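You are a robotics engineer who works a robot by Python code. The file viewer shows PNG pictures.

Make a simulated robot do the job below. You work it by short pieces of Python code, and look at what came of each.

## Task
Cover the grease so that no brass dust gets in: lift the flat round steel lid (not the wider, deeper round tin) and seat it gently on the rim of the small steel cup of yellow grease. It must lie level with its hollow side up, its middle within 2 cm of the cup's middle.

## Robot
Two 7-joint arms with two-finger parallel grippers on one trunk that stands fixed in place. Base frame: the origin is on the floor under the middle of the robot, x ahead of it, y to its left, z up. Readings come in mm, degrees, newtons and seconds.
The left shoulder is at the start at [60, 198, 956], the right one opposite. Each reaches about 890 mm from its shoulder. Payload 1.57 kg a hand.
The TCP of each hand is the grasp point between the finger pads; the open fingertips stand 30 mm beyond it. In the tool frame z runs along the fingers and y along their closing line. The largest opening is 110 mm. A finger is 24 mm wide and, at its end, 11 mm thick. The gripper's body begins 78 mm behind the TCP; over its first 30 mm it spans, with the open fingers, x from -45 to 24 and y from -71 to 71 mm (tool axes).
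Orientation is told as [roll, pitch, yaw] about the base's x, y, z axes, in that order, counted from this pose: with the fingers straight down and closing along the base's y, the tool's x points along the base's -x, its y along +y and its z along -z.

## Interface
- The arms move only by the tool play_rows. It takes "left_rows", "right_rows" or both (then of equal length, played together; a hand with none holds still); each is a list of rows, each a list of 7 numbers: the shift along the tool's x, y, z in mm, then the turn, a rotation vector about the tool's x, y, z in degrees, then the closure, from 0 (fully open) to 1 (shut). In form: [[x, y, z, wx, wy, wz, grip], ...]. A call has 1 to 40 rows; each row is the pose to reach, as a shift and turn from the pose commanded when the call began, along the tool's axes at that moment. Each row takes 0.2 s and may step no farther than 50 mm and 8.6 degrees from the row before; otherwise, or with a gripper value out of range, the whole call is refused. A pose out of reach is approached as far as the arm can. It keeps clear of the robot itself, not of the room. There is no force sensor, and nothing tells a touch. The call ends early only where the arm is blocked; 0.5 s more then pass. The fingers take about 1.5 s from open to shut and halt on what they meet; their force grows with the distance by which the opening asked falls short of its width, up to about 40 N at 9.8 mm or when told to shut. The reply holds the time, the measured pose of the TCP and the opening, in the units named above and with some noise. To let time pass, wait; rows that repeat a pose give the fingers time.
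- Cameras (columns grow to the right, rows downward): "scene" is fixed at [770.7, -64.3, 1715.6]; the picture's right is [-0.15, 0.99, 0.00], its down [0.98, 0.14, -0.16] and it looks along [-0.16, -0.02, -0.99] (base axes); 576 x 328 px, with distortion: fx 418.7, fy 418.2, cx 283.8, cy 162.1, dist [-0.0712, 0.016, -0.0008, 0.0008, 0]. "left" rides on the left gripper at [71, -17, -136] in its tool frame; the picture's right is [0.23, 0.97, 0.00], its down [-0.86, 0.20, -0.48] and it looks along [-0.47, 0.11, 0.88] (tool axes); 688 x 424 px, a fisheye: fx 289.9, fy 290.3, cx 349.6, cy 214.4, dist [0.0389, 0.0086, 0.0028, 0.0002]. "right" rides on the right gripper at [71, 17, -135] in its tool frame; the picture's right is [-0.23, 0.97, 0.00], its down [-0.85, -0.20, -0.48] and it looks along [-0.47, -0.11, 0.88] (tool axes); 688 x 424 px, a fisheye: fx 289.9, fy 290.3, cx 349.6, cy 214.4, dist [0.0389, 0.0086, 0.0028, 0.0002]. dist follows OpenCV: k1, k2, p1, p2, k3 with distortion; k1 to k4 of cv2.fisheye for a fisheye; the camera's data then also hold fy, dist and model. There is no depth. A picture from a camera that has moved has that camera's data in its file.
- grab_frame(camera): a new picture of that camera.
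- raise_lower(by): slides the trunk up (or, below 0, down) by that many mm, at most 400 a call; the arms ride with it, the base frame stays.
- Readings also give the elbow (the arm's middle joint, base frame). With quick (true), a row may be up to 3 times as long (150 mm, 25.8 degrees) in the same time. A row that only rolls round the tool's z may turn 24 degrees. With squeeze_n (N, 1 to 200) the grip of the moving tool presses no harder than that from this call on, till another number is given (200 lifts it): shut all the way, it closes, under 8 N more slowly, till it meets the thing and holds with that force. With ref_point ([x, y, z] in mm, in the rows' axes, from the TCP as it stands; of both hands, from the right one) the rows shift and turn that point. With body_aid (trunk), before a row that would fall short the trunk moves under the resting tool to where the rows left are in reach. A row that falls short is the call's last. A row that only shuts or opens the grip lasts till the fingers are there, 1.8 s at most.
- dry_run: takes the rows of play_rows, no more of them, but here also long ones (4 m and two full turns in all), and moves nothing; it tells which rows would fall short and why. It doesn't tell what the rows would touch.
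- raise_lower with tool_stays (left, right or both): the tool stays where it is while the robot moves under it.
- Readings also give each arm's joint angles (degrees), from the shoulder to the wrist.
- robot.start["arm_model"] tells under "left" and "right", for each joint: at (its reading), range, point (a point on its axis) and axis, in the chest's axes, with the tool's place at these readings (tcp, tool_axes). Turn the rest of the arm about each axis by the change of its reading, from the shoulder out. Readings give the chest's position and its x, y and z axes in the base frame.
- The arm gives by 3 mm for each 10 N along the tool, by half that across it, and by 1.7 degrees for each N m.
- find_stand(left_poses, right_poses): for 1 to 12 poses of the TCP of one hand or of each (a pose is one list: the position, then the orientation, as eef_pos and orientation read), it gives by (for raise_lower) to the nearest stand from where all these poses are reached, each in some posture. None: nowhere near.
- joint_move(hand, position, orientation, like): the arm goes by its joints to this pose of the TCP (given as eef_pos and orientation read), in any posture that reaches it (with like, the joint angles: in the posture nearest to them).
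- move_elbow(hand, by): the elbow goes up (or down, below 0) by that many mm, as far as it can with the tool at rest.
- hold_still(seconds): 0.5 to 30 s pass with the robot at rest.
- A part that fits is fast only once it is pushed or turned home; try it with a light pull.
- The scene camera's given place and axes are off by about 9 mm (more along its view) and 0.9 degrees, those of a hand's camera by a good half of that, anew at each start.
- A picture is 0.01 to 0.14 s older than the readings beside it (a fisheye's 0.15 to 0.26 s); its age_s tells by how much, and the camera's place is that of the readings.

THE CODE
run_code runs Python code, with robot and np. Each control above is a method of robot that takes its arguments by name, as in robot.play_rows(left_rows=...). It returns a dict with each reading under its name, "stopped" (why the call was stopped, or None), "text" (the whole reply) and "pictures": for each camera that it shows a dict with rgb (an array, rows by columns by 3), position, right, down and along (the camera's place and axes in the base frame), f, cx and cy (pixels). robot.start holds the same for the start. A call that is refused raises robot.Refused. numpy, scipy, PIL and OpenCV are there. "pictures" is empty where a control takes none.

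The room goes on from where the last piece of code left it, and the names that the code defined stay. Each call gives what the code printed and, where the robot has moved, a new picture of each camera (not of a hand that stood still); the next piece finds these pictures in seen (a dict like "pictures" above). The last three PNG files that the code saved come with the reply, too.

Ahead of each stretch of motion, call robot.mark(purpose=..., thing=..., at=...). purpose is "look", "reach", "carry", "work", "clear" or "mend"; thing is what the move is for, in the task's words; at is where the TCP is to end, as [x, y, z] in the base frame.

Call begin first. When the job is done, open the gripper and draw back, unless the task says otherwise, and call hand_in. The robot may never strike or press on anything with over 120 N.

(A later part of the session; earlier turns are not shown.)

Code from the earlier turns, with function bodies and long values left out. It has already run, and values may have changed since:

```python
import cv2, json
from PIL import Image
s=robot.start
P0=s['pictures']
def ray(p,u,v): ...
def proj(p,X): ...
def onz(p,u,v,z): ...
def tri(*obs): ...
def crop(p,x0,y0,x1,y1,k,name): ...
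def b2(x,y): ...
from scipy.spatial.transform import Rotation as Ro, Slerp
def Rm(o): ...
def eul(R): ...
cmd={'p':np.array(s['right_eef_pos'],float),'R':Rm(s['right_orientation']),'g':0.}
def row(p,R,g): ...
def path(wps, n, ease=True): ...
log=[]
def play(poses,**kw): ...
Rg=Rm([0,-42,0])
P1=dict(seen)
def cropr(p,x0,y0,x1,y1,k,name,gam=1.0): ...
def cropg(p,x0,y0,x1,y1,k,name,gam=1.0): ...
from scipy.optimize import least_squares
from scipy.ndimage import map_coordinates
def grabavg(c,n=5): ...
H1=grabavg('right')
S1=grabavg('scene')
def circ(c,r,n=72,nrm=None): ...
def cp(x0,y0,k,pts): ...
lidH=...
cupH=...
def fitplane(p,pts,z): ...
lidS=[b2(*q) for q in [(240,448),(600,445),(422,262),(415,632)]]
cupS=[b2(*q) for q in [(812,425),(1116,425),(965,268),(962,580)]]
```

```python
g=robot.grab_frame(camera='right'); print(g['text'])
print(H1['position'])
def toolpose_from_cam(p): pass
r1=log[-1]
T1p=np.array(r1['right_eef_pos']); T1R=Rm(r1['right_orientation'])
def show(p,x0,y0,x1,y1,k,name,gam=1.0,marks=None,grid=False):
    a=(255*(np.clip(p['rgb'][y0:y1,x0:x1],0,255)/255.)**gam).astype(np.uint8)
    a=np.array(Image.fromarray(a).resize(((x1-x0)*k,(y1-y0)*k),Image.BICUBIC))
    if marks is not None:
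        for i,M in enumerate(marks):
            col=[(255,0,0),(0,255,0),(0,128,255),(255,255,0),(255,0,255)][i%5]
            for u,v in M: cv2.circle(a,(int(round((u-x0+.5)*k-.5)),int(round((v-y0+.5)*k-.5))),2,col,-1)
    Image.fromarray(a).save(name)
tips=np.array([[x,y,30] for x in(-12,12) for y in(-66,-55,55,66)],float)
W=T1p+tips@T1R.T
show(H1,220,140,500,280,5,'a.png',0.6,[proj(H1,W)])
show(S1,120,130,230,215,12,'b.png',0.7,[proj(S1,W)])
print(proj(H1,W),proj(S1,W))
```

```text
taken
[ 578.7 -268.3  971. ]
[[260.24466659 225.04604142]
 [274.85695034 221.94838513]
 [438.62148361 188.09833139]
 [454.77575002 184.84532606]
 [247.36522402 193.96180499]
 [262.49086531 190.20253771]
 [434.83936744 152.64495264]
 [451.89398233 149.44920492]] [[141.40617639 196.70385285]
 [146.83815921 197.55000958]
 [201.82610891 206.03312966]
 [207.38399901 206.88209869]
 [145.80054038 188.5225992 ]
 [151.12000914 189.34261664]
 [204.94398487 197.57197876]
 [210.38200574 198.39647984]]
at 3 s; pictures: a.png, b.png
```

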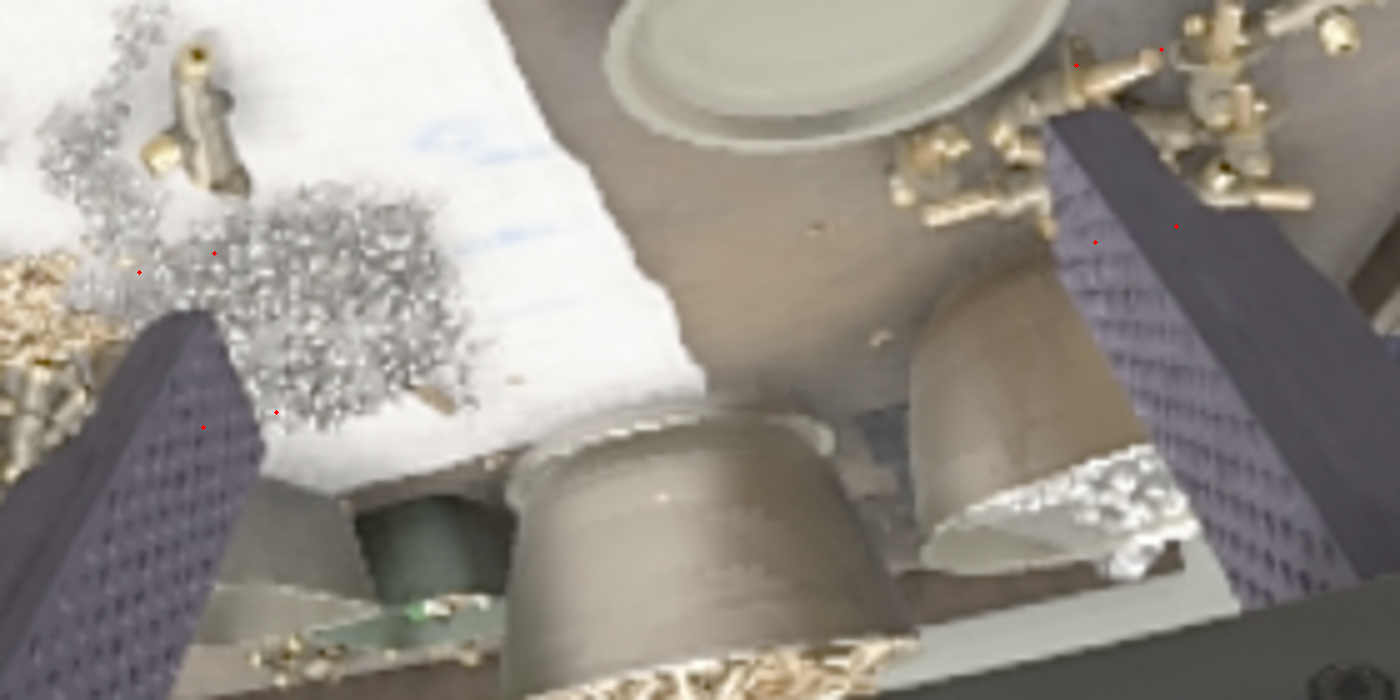

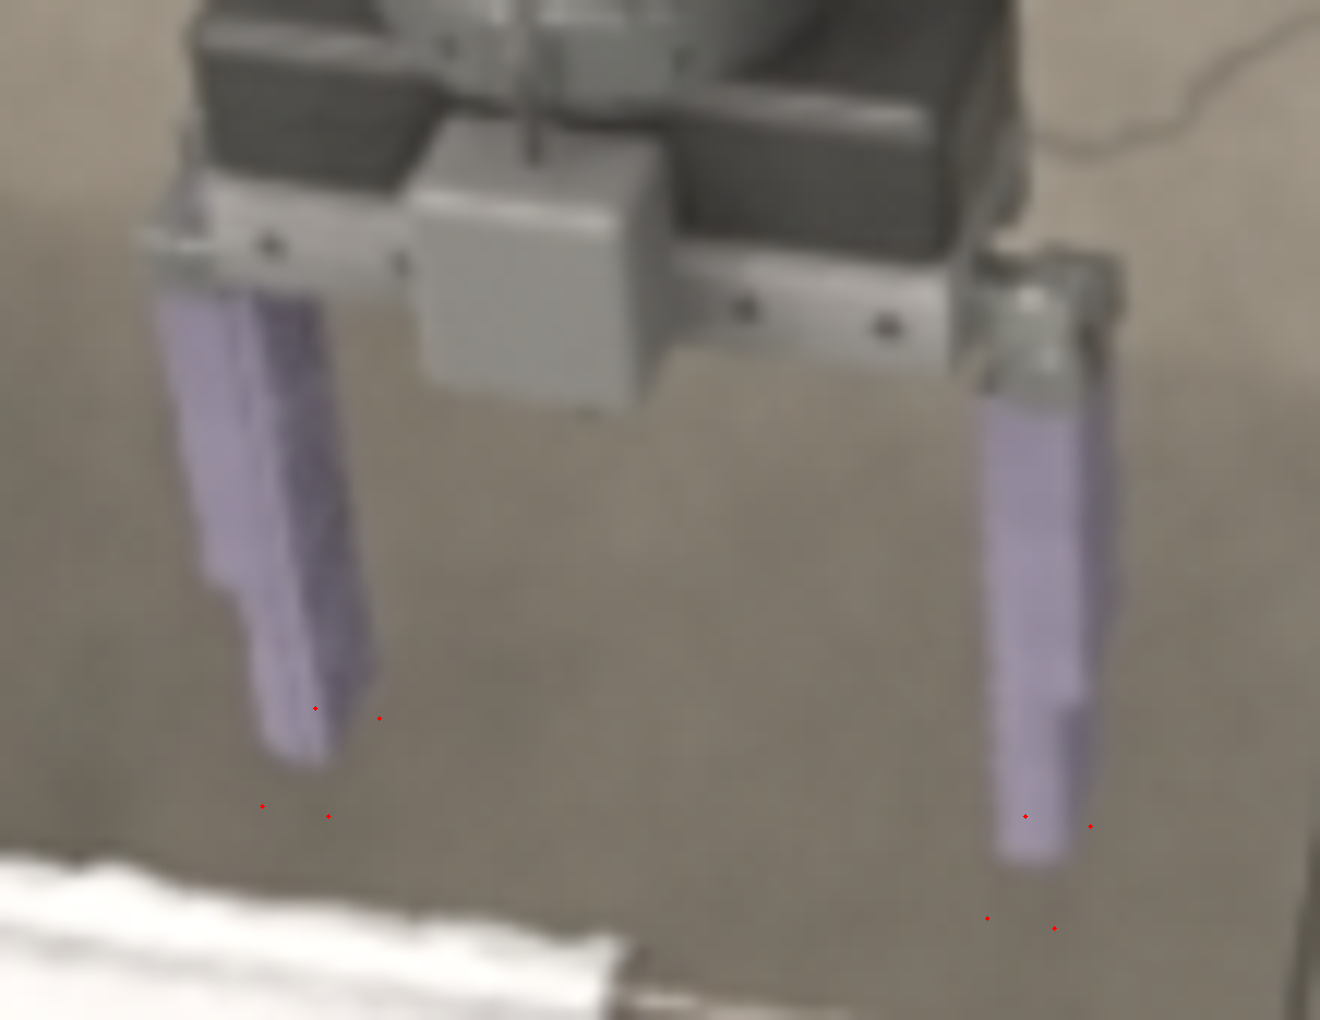

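```python
def ortho(p,x0,x1,y0,y1,z,res):
    xs=np.arange(x0,x1,res); ys=np.arange(y0,y1,res)
    X,Y=np.meshgrid(xs,ys,indexing='ij')
    uv=proj(p,np.stack([X.ravel(),Y.ravel(),np.full(X.size,z)],1))
    return cv2.remap(np.asarray(p['rgb'],np.float32),uv[:,0].reshape(X.shape).astype(np.float32),uv[:,1].reshape(X.shape).astype(np.float32),cv2.INTER_CUBIC)
def sv(a,n): Image.fromarray(np.clip(a,0,255).astype(np.uint8)).save(n)
A=[ortho(p,150,900,-900,600,0,2) for p in (P0['scene'],P0['right'],P0['left'],H1)]
A=[np.clip((a-30)*2.0,0,255) for a in A]
sv(np.vstack([np.hstack(A[:2]),np.hstack(A[2:])]),'a.png')
A=[ortho(p,740,1020,-620,80,775,0.5) for p in (S1,H1)]
sv(np.vstack(A),'b.png')
```

```text
at 3 s; pictures: a.png, b.png
```

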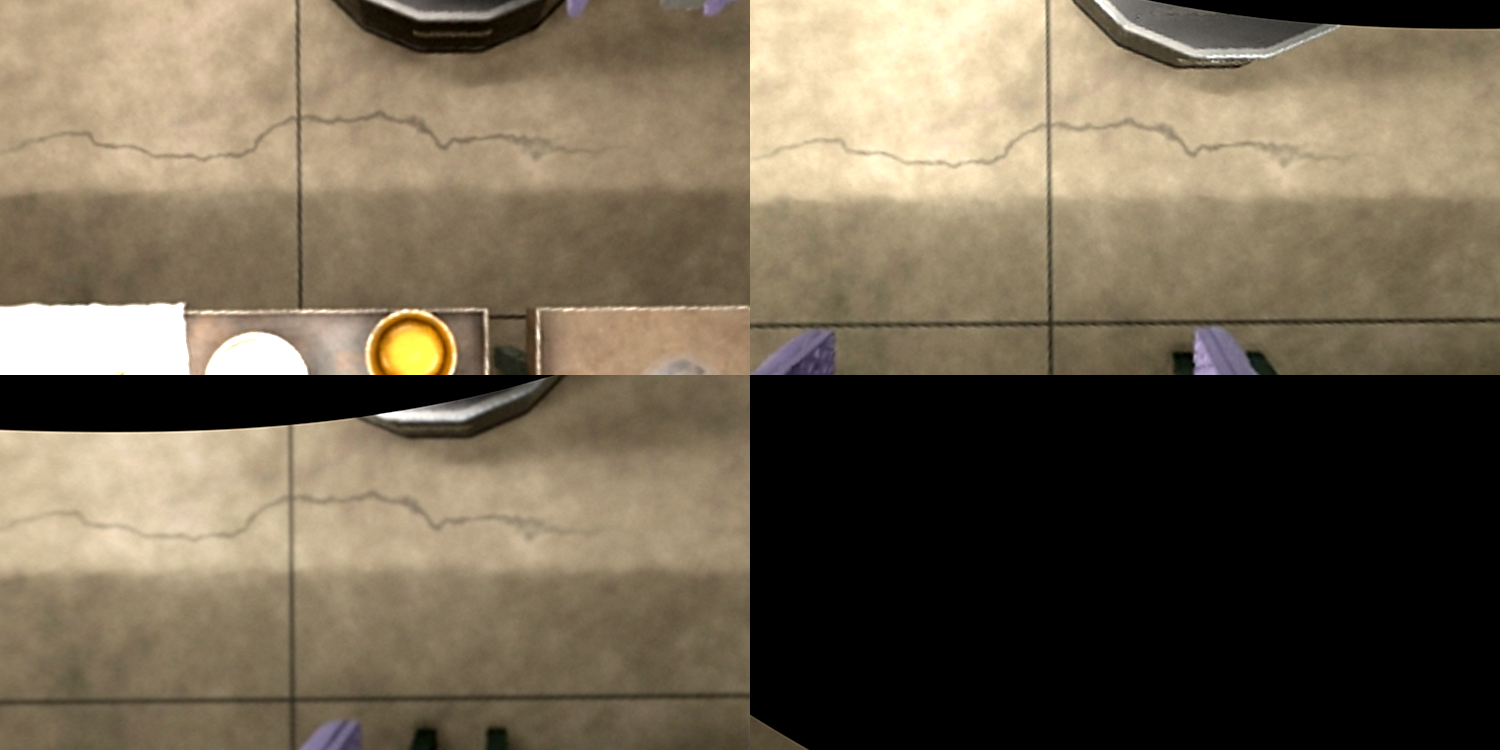

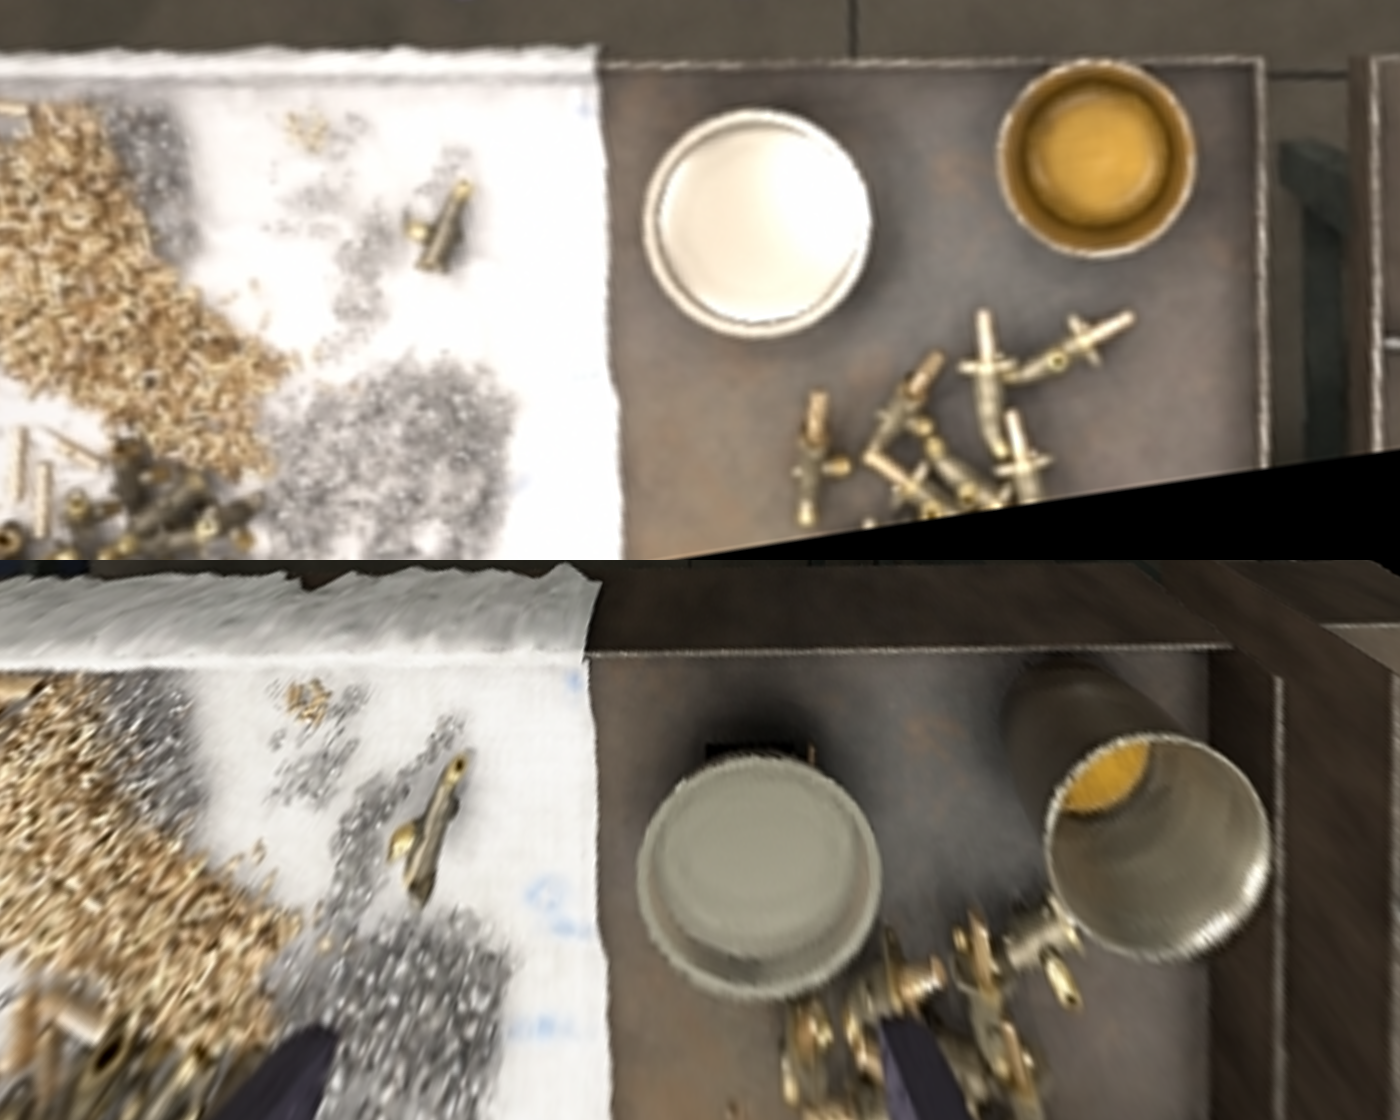

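```python
from scipy.ndimage import gaussian_filter
L0=grabavg('left')
def gray(a): return np.asarray(a,np.float32).mean(2)
def hp(a): g=gray(a); return gaussian_filter(g,1.0)-gaussian_filter(g,10)
O={n:hp(ortho(p,150,900,-900,600,0,2)) for n,p in (('S',S1),('S0',P0['scene']),('R0',P0['right']),('L0',P0['left']))}
def match(a,b,r,c,h=24,sr=16):
    t=a[r-h:r+h+1,c-h:c+h+1]; w=b[r-h-sr:r+h+sr+1,c-h-sr:c+h+sr+1]
    m=cv2.matchTemplate(w,t,cv2.TM_CCOEFF_NORMED); i,j=np.unravel_index(m.argmax(),m.shape)
    if min(i,j)==0 or max(i,j)==2*sr: return None
    di=(m[i-1,j]-m[i+1,j])/(2*(m[i-1,j]-2*m[i,j]+m[i+1,j])); dj=(m[i,j-1]-m[i,j+1])/(2*(m[i,j-1]-2*m[i,j]+m[i,j+1]))
    return r+i-sr+di,c+j-sr+dj,m.max()
V={'S':('scene',S1),'R0':('right',P0['right']),'L0':('left',P0['left']),'R1':('right',H1)}
floorpts=[]
for r_,c_ in [(135,85),(155,200),(145,255),(118,298),(118,380),(143,440),(148,535)]:
    ob={'S':proj(S1,[150+2*r_,-900+2*c_,0])[0]}
    for n in('R0','L0'):
        m=match(O['S0'],O[n],r_,c_)
        if m and m[2]>.6: ob[n]=proj(V[n][1],[150+2*m[0],-900+2*m[1],0])[0]
    floorpts.append(ob); print(ob)
def ob_(p,c,r): return proj(p,[740+r*.5,-620+c*.5,775])[0]
benchpts=[]
for a,b in [((600,66),(587,657)),((463,187),(459,766)),((418,232),(403,838)),((307,128),(307,700)),((584,105),(574,681)),((1262,62),(1279,677)),((295,360),(297,920))]:
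    benchpts.append({'S':ob_(S1,*a),'R1':ob_(H1,b[0],b[1]-560)})
benchpts[0]['L0']=np.array([390/5-.4,170+350/5-.4]); benchpts[1]['L0']=np.array([320/5-.4,170+433/5-.4]); benchpts[2]['L0']=np.array([286/5-.4,170+473/5-.4]); benchpts[3]['L0']=np.array([188/5-.4,170+323/5-.4])
benchpts.append({'S':np.array([377,308.]),'R1':np.array([640-85/3-.5,320-607/3-.5]),'R0':np.array([500+383/5-.4,200+567/5-.4])})
show(P0['left'],200,135,480,250,5,'a.png',0.7)
show(P0['right'],220,140,500,280,5,'b.png',0.7)
show(S1,360,55,480,125,12,'c.png',0.7)
```

```text
{'S': array([141.05239533, 122.68762526]), 'R0': array([232.48567864, 116.58201554]), 'L0': array([142.68542386,  39.97360536])}
{'S': array([192.06155889, 139.42098911]), 'R0': array([288.42955062, 109.75116638]), 'L0': array([188.50388954,  52.65350918])}
{'S': array([218.54996964, 138.52700024]), 'R0': array([314.52974121,  97.40525837]), 'L0': array([214.21139213,  49.80549376])}
{'S': array([240.82196231, 129.0235477 ]), 'R0': array([333.33061283,  77.95416942]), 'L0': array([237.19299701,  38.12770236])}
{'S': array([279.35780427, 134.56208272]), 'R0': array([376.75865204,  68.26600372]), 'L0': array([279.14857268,  43.86609825])}
{'S': array([306.05069527, 150.24559304]), 'R0': array([410.85958875,  75.39348401]), 'L0': array([308.35353954,  62.71309548])}
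{'S': array([350.92429689, 159.14596343]), 'R0': array([458.8727171 ,  70.57062547]), 'L0': array([358.67248109,  76.4449144 ])}
at 3 s; pictures: a.png, b.png, c.png
```

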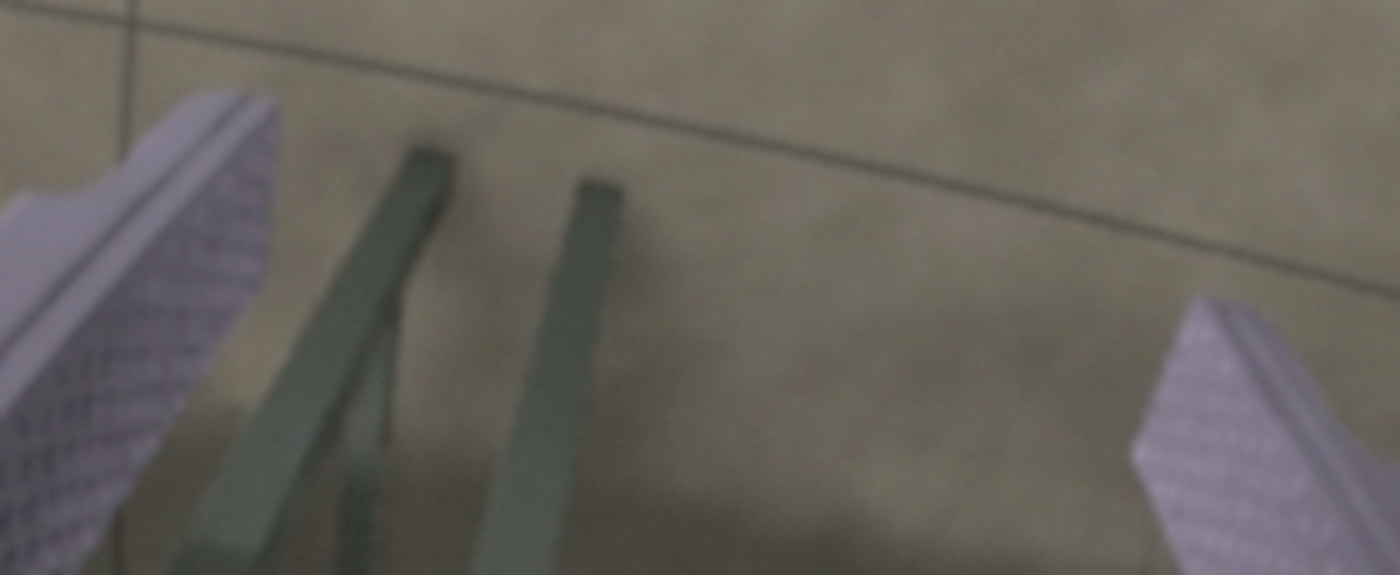

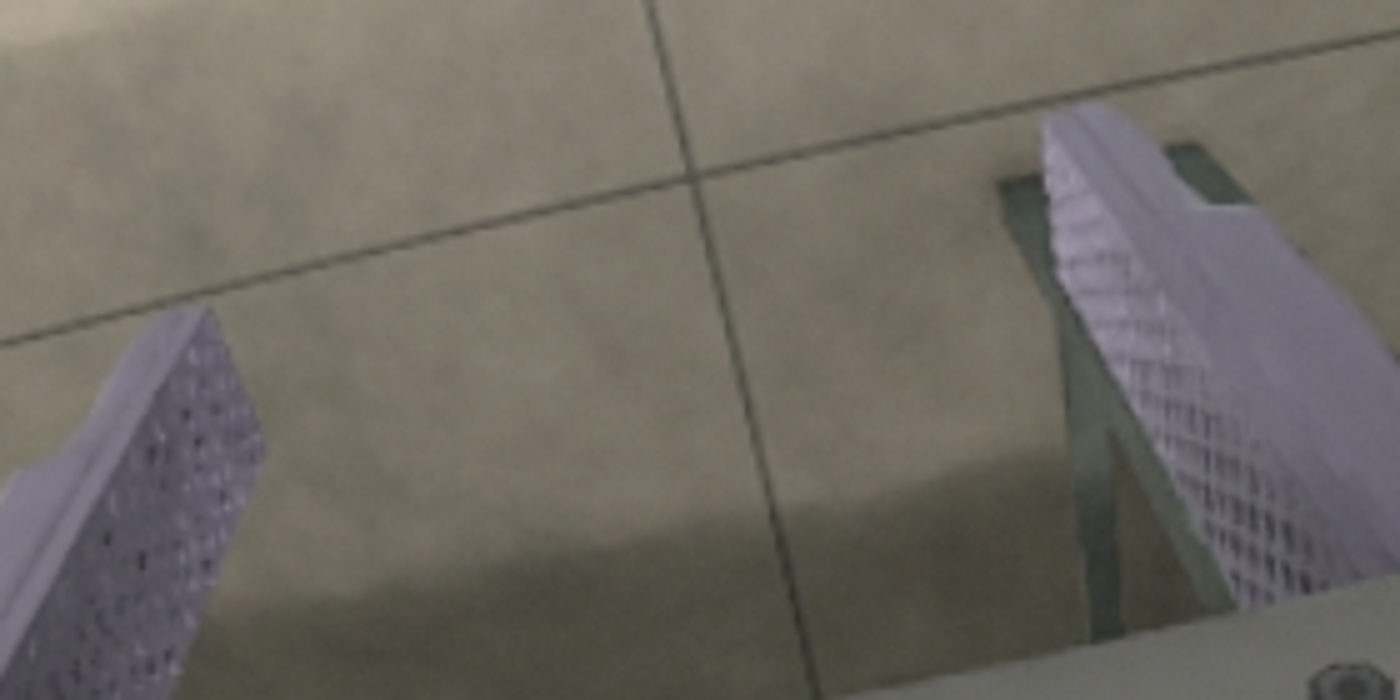

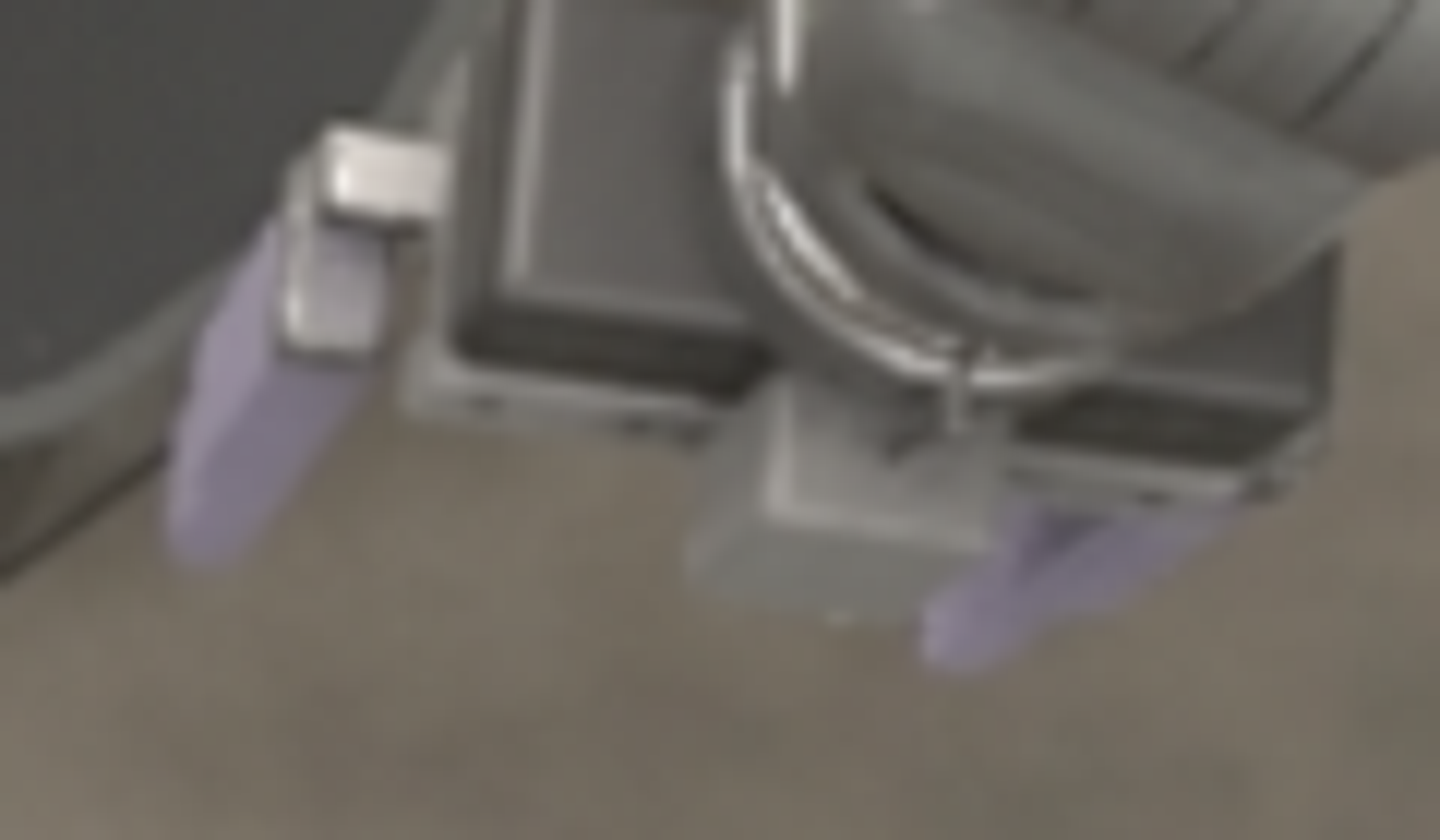

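```python
def corr(p,e):
    q=dict(p); A=np.stack([p['right'],p['down'],p['along']],1)
    q['position']=np.array(p['position'])+A@e[:3]
    B=A@Ro.from_rotvec(np.radians(e[3:6])).as_matrix()
    q['right'],q['down'],q['along']=B.T; return q
def edgepts(p,uv0,mode,span=3.0,ch=None):
    # refine closed curve uv0 along its normals; mode 'out': bright inside->dark outside, 'ridge': bright line
    g=gray(p['rgb']) if ch is None else ch
    t=np.roll(uv0,-1,0)-np.roll(uv0,1,0); n=np.stack([t[:,1],-t[:,0]],1); n/=np.linalg.norm(n,axis=1)[:,None]
    if np.mean(np.sum(n*(uv0-uv0.mean(0)),1))<0: n=-n
    sx=np.arange(-span,span+.01,.1); out=[]
    for q,nn in zip(uv0,n):
        tt=np.array([-nn[1],nn[0]])
        pr=np.mean([map_coordinates(g,[(q[1]+sx*nn[1]+k*tt[1]),(q[0]+sx*nn[0]+k*tt[0])],order=3,prefilter=True) for k in(-.7,0,.7)],0) if False else np.mean([cv2.remap(g,(q[0]+sx*nn[0]+k*tt[0]).astype(np.float32)[None],(q[1]+sx*nn[1]+k*tt[1]).astype(np.float32)[None],cv2.INTER_CUBIC)[0] for k in(-.7,0,.7)],0)
        pr=gaussian_filter(pr,3,mode='nearest')
        d=-np.gradient(pr) if mode=='out' else pr
        i=d.argmax()
        if 2<i<len(sx)-3: out.append(q+sx[i]*nn)
    return np.array(out)
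E={}
x,_=fitplane(H1,lidH,800); E['lid','R1']=edgepts(H1,proj(H1,circ([x[0],x[1],800],x[2])),'out',2)
x,_=fitplane(H1,cupH,800); E['cup','R1']=edgepts(H1,proj(H1,circ([x[0],x[1],800],x[2])),'ridge',2.5)
x,_=fitplane(S1,lidS,800); E['lid','S']=edgepts(S1,proj(S1,circ([x[0],x[1],800],x[2],36)),'out',2)
x,_=fitplane(S1,cupS,800); E['cup','S']=edgepts(S1,proj(S1,circ([x[0],x[1],800],x[2],36)),'ridge',2)
TP={'R0':(np.array(s['right_eef_pos']),Rm(s['right_orientation'])),'L0':(np.array(s['left_eef_pos']),Rm(s['left_orientation'])),'R1':(T1p,T1R)}
# finger corners: (view, tool pose, sx, sy(y offset), pixel, sigma)
FO=[]
for (sx_,y_),q in zip([(1,-55),(-1,-55),(1,55),(-1,55)],cp(220,140,5,[(208,306),(266,445),(1043,118),(1057,278)])): FO.append(('R0','R0',sx_,y_,q,.6))
for (sx_,y_),q in zip([(1,-55),(-1,-55),(1,55),(-1,55)],cp(200,135,5,[(279,103),(268,278),(1202,294),(1131,455)])): FO.append(('L0','L0',sx_,y_,q,.6))
for (sx_,y_),q in zip([(-1,-60),(-1,60)],cp(120,130,12,[(297,768),(1032,866)])): FO.append(('S','R1',sx_,y_,q,.6))
for (sx_,y_),q in zip([(-1,-60),(-1,60)],cp(360,55,12,[(197,574),(958,673)])): FO.append(('S','L0',sx_,y_,q,.7))
def circres(p,pts,c,r):
    C=proj(p,circ(c,r,360)); D=pts[:,None]-C[None]; i=np.argmin((D**2).sum(2),1)
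    t=np.roll(C,-1,0)[i]-np.roll(C,1,0)[i]; t/=np.linalg.norm(t,axis=1)[:,None]
    d=pts-C[i]; return d[:,0]*t[:,1]-d[:,1]*t[:,0]
def BA(verbose=True):
    hv=[n for n in V if n!='S']
    PT=[(o,True) for o in floorpts]+[(o,False) for o in benchpts]
    X0=[tri(*[(V[n][1],*o[n]) for n in o])[0] for o,f in PT]
    x0=np.r_[np.zeros(18),np.zeros(6*len(hv)),[850,-240,800,54],[820,-72,815,46],[10.5,30,0,0],np.ravel(X0)]
    k0=18+6*len(hv)
    def cams(x):
        e={'scene':x[:6],'right':x[6:12],'left':x[12:18]}
        C={n:corr(V[n][1],e[V[n][0]]) for n in V}
        return C,{n:(corr(C[n],x[18+6*hv.index(n):24+6*hv.index(n)]) if n in hv else C[n]) for n in V}
    def f(x):
        C0,C=cams(x); r=[x[:6]/[6,6,10,.6,.6,.6],x[6:12]/[4,4,6,.4,.4,.4],x[12:18]/[4,4,6,.4,.4,.4],x[18:k0]/np.tile([.4,.4,.4,.08,.08,.08],len(hv))]
        lid=x[k0:k0+4];cup=x[k0+4:k0+8];w,tz,bl,bc=x[k0+8:k0+12]; X=x[k0+12:].reshape(-1,3)
        r.append([(w-10.5)/1.5,(tz-30)/1.,bl/1.2,bc/.4])
        for (o,fl),Xi in zip(PT,X):
            for n in o: r.append((proj(C[n],Xi)[0]-o[n])/(.35 if fl else o_sig(o,n)))
            if fl: r.append([Xi[2]/1.])
        for n,tp,sx_,y_,q,sg in FO:
            r.append((proj(C0[n],TP[tp][0]+TP[tp][1]@[sx_*w,y_,tz])[0]-q)/sg)
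        for (nm,n),pts in E.items():
            c=lid if nm=='lid' else cup
            b=(bl if nm=='lid' else bc) if n=='S' else 0
            r.append(circres(C[n],pts,c[:3],c[3]+b)/(.3*np.sqrt(len(pts)/10)))
        return np.concatenate([np.ravel(a) for a in r])
    o=least_squares(f,x0,loss='soft_l1',f_scale=1.5,x_scale='jac'); x=o.x
    sd=np.sqrt(np.diag(np.linalg.pinv(o.jac.T@o.jac)))
    np.set_printoptions(precision=2,suppress=True,linewidth=160)
    print('cost',o.cost,len(o.fun)-len(x))
    for nm,a,b in(('scene',0,6),('right',6,12),('left',12,18),('lid',k0,k0+4),('cup',k0+4,k0+8),('w tz bl bc',k0+8,k0+12)): print(nm,x[a:b],'+-',sd[a:b])
    if verbose: print(x[k0+12:].reshape(-1,3)[len(floorpts):len(floorpts)+10])
    return dict(x=x,C=cams(x)[1],lid=x[k0:k0+4],cup=x[k0+4:k0+8],eS=x[:6],eR=x[6:12],w=x[k0+8],X=x[k0+12:].reshape(-1,3),fun=o.fun)
def o_sig(o,n): return .7
B=BA()
show(H1,325,50,600,190,5,'a.png',0.7,[E['lid','R1'],E['cup','R1']])
```

```text
cost 36.18539941930136 276
scene [ 1.    2.05  5.56 -0.56 -0.21  0.52] +- [2.   2.44 1.99 0.16 0.12 0.12]
right [ 3.32 -4.39 -7.43 -0.54 -0.25  0.35] +- [0.6  0.87 1.17 0.16 0.15 0.12]
left [ 3.93 -2.39 10.84 -0.51 -0.06  0.4 ] +- [0.51 0.86 1.26 0.18 0.14 0.12]
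lid [ 858.48 -239.69  796.42   54.77] +- [1.17 0.62 1.32 0.25]
cup [827.62 -74.63 808.13  45.78] +- [0.99 0.7  1.33 0.22]
w tz bl bc [11.37 28.68  0.31  0.05] +- [0.16 1.2  0.29 0.24]
[[ 782.47 -322.16  772.88]
 [ 842.35 -389.94  770.12]
 [ 862.91 -410.49  780.71]
 [ 812.06 -470.99  765.81]
 [ 801.17 -330.96  768.23]
 [ 781.53    7.88  787.13]
 [ 928.63 -478.27  765.91]
 [ 924.09  157.43  771.41]]
at 3 s; pictures: a.png
```

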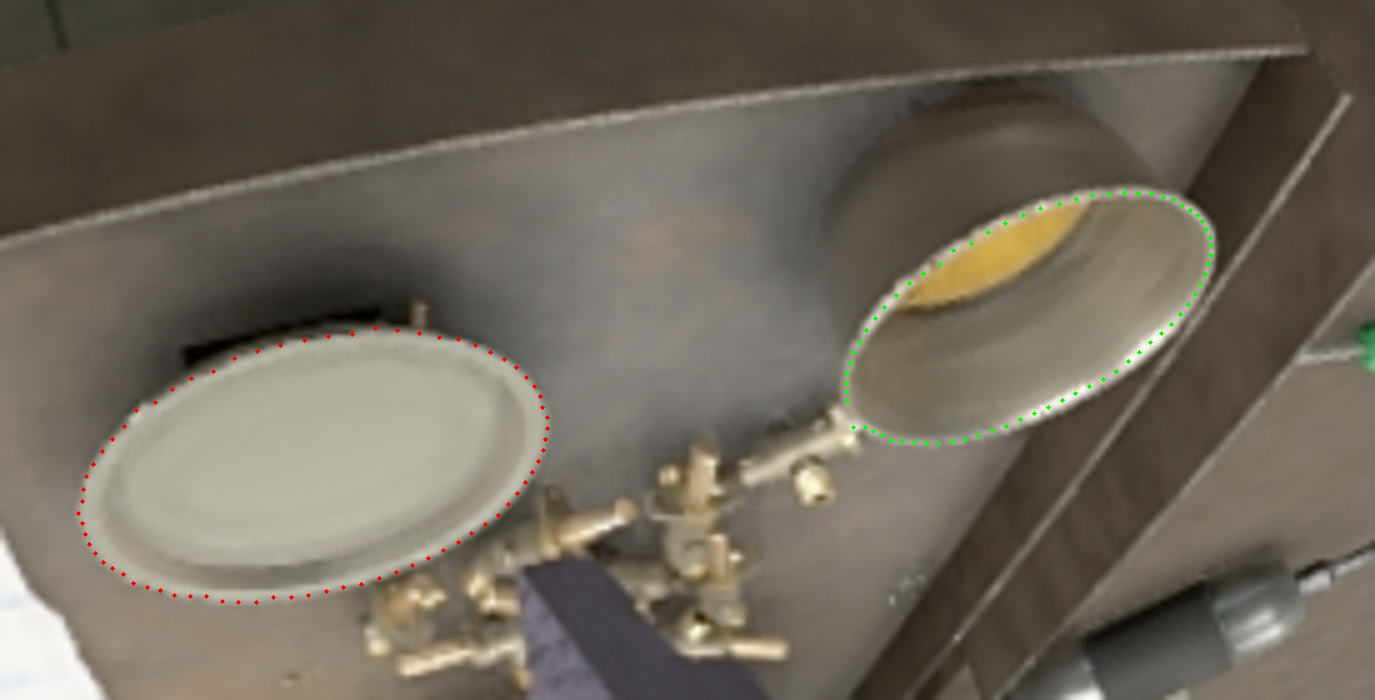

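```python
off=cmd['p']-T1p; print(off)
tgt=np.array([797,-239.7,811.5])
robot.mark(purpose='reach',thing='flat round steel lid',at=list(tgt))
r=play(path([(np.array([765,-247,845])+off,Rg,0.),(tgt+off,Rg,0.)],8))
H2=grabavg('right'); S2=grabavg('scene')
T2=(np.array(r['right_eef_pos']),Rm(r['right_orientation']))
C2=corr(H2,B['eR'])
show(H2,230,110,490,260,6,'a.png',0.7,[proj(C2,circ(B['lid'][:3],B['lid'][3]))])
show(S2,140,190,320,300,8,'b.png',0.8)
```

```text
[ 3.1 -2.  -2.6]
time_s: 5.1
left_eef_pos: [508.4, 136.1, 972.4]
left_orientation: [0.1, 0.0, 0.0]
left_gripper_width: 109.8
left_joint angles: [-28.6, 20.0, -13.2, 85.7, -15.0, 80.7, 19.2]
left_elbow: [186.8, 239.8, 1236.3]
right_eef_pos: [799.4, -242.3, 810.3]
right_orientation: [0.1, -41.9, 0.1]
right_gripper_width: 110.0
right_joint angles: [-0.1, 50.7, -5.3, 66.1, -26.2, 21.5, 11.3]
right_elbow: [321.3, -259.5, 1111.6]
right joints allow a turn about the tool's z of: [210.0, -200.0]
trunk travel left (down, up): [-404.0, 186.0]
chest position: [1.7, 1.1, 955.7]
chest axes: [[1.0, 0.0, -0.0023], [0.0, 1.0, 0.0002], [0.0023, -0.0002, 1.0]]
at 5 s; pictures: scene, right, a.png, b.png
```

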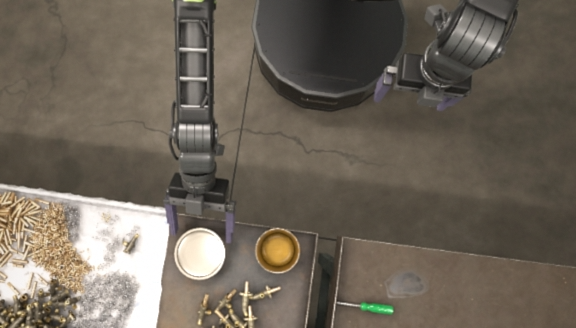

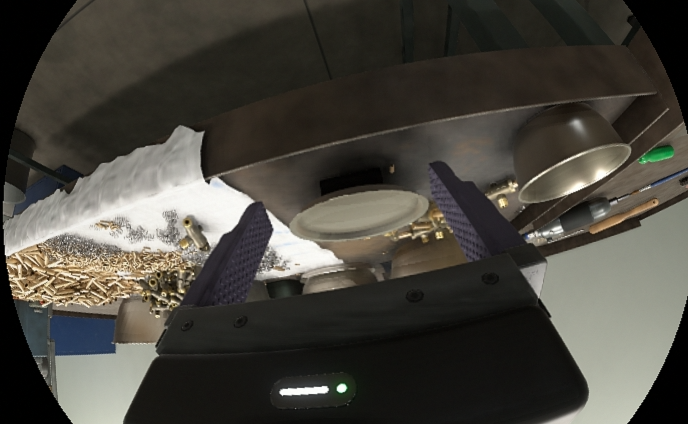

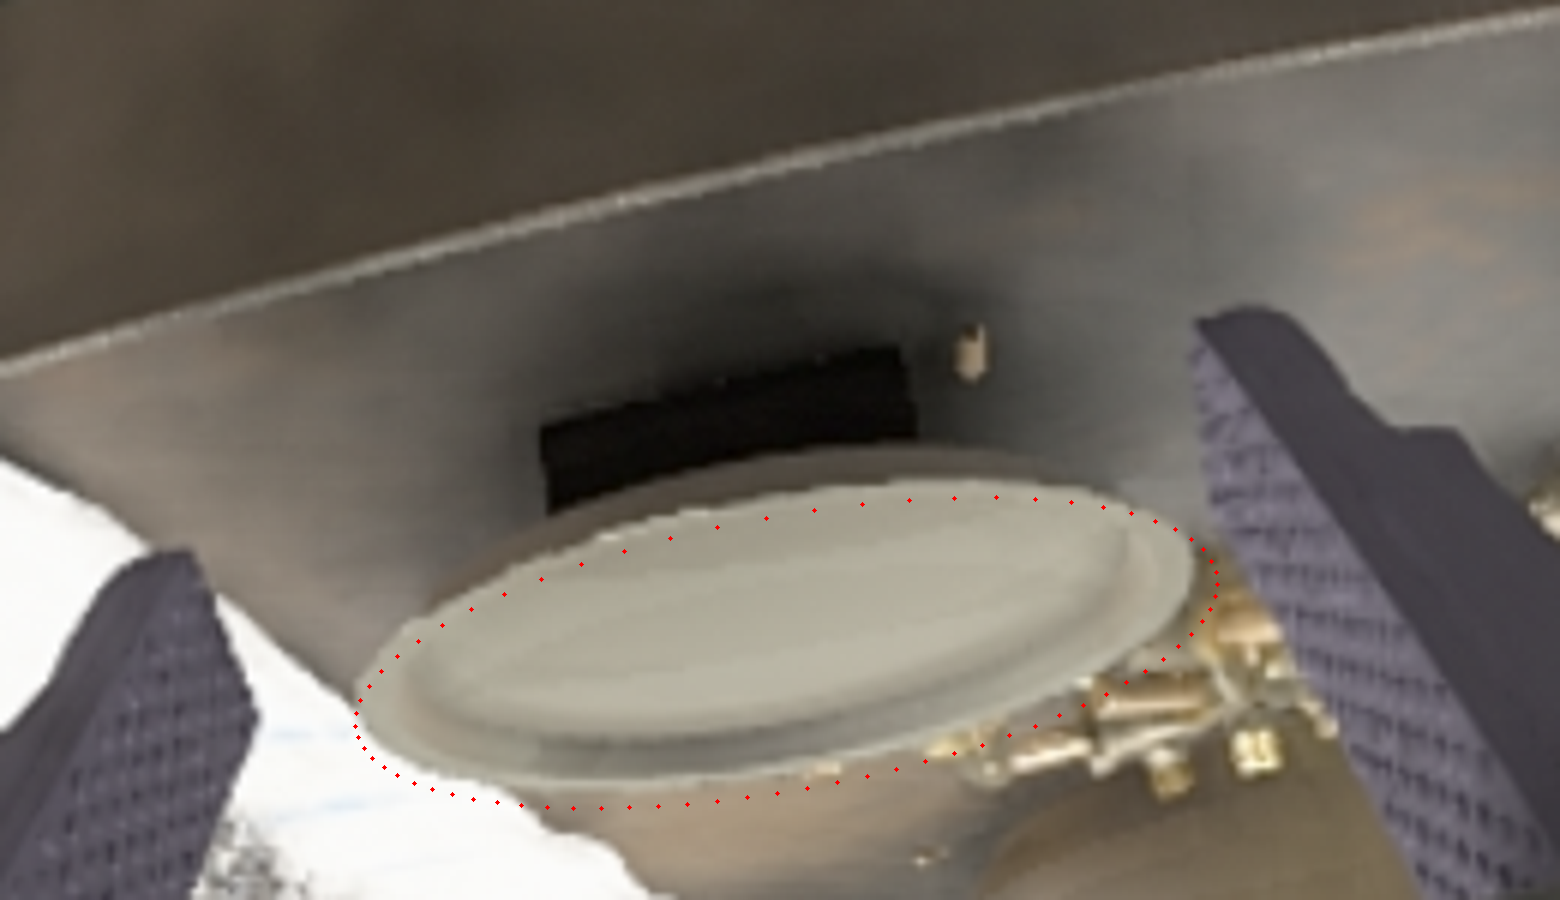

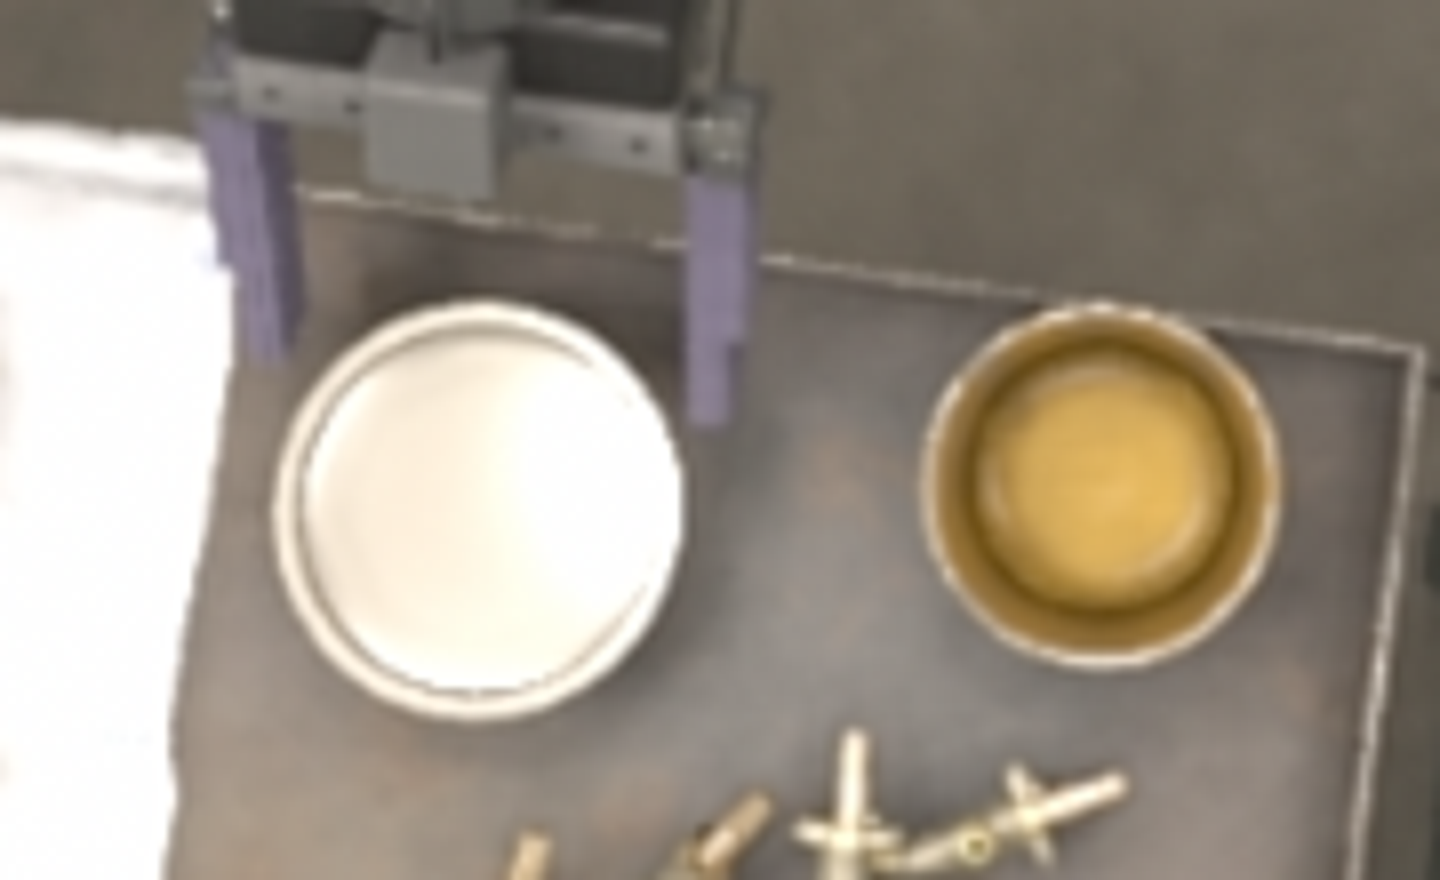

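```python
V['R2']=('right',H2); TP['R2']=T2
def fitpts(p,pts,c0):
    o=least_squares(lambda x:circres(p,np.array(pts),x[:3],c0[3]),c0[:3]); return o.x
lid2=cp(230,110,6,[(355,695),(400,635),(520,560),(650,515),(800,487),(950,478),(1100,492),(1170,525),(1193,570),(1150,640),(1000,715),(800,772),(620,793),(480,778),(390,742)])
c=fitpts(C2,lid2,B['lid']); print('lid in view 2',c)
pts=edgepts(H2,proj(C2,circ(c,B['lid'][3],90)),'out',1.8)
pts=pts[~((pts[:,0]<325)&(pts[:,1]>222))]          # white cloth behind
pts=pts[~((pts[:,0]>360)&(pts[:,1]>205+ (428-pts[:,0])*0.25))]   # brass parts behind
E['lid','R2']=pts
c2=proj(C2,circ(B['cup'][:3],B['cup'][3],72))
pc=edgepts(H2,c2,'ridge',5); cc=fitpts(C2,pc,B['cup']); pc=edgepts(H2,proj(C2,circ(cc,B['cup'][3],72)),'ridge',2); E['cup','R2']=pc
for (sx_,y_),q in zip([(-1,-60),(-1,60)],cp(140,190,8,[(266,364),(709,428)])): FO.append(('S','R2',sx_,y_,q,.4))
show(H2,230,110,490,260,6,'a.png',0.7,[pts])
show(H2,490,70,688,230,6,'b.png',0.7,[pc])
A=[ortho(corr(p,B['eR']),740,1020,-620,80,767,0.5) for p in (H1,H2)]
sv(np.vstack(A),'c.png')
```

```text
lid in view 2 [ 863.33 -240.95  791.82]
at 5 s; pictures: a.png, b.png, c.png
```

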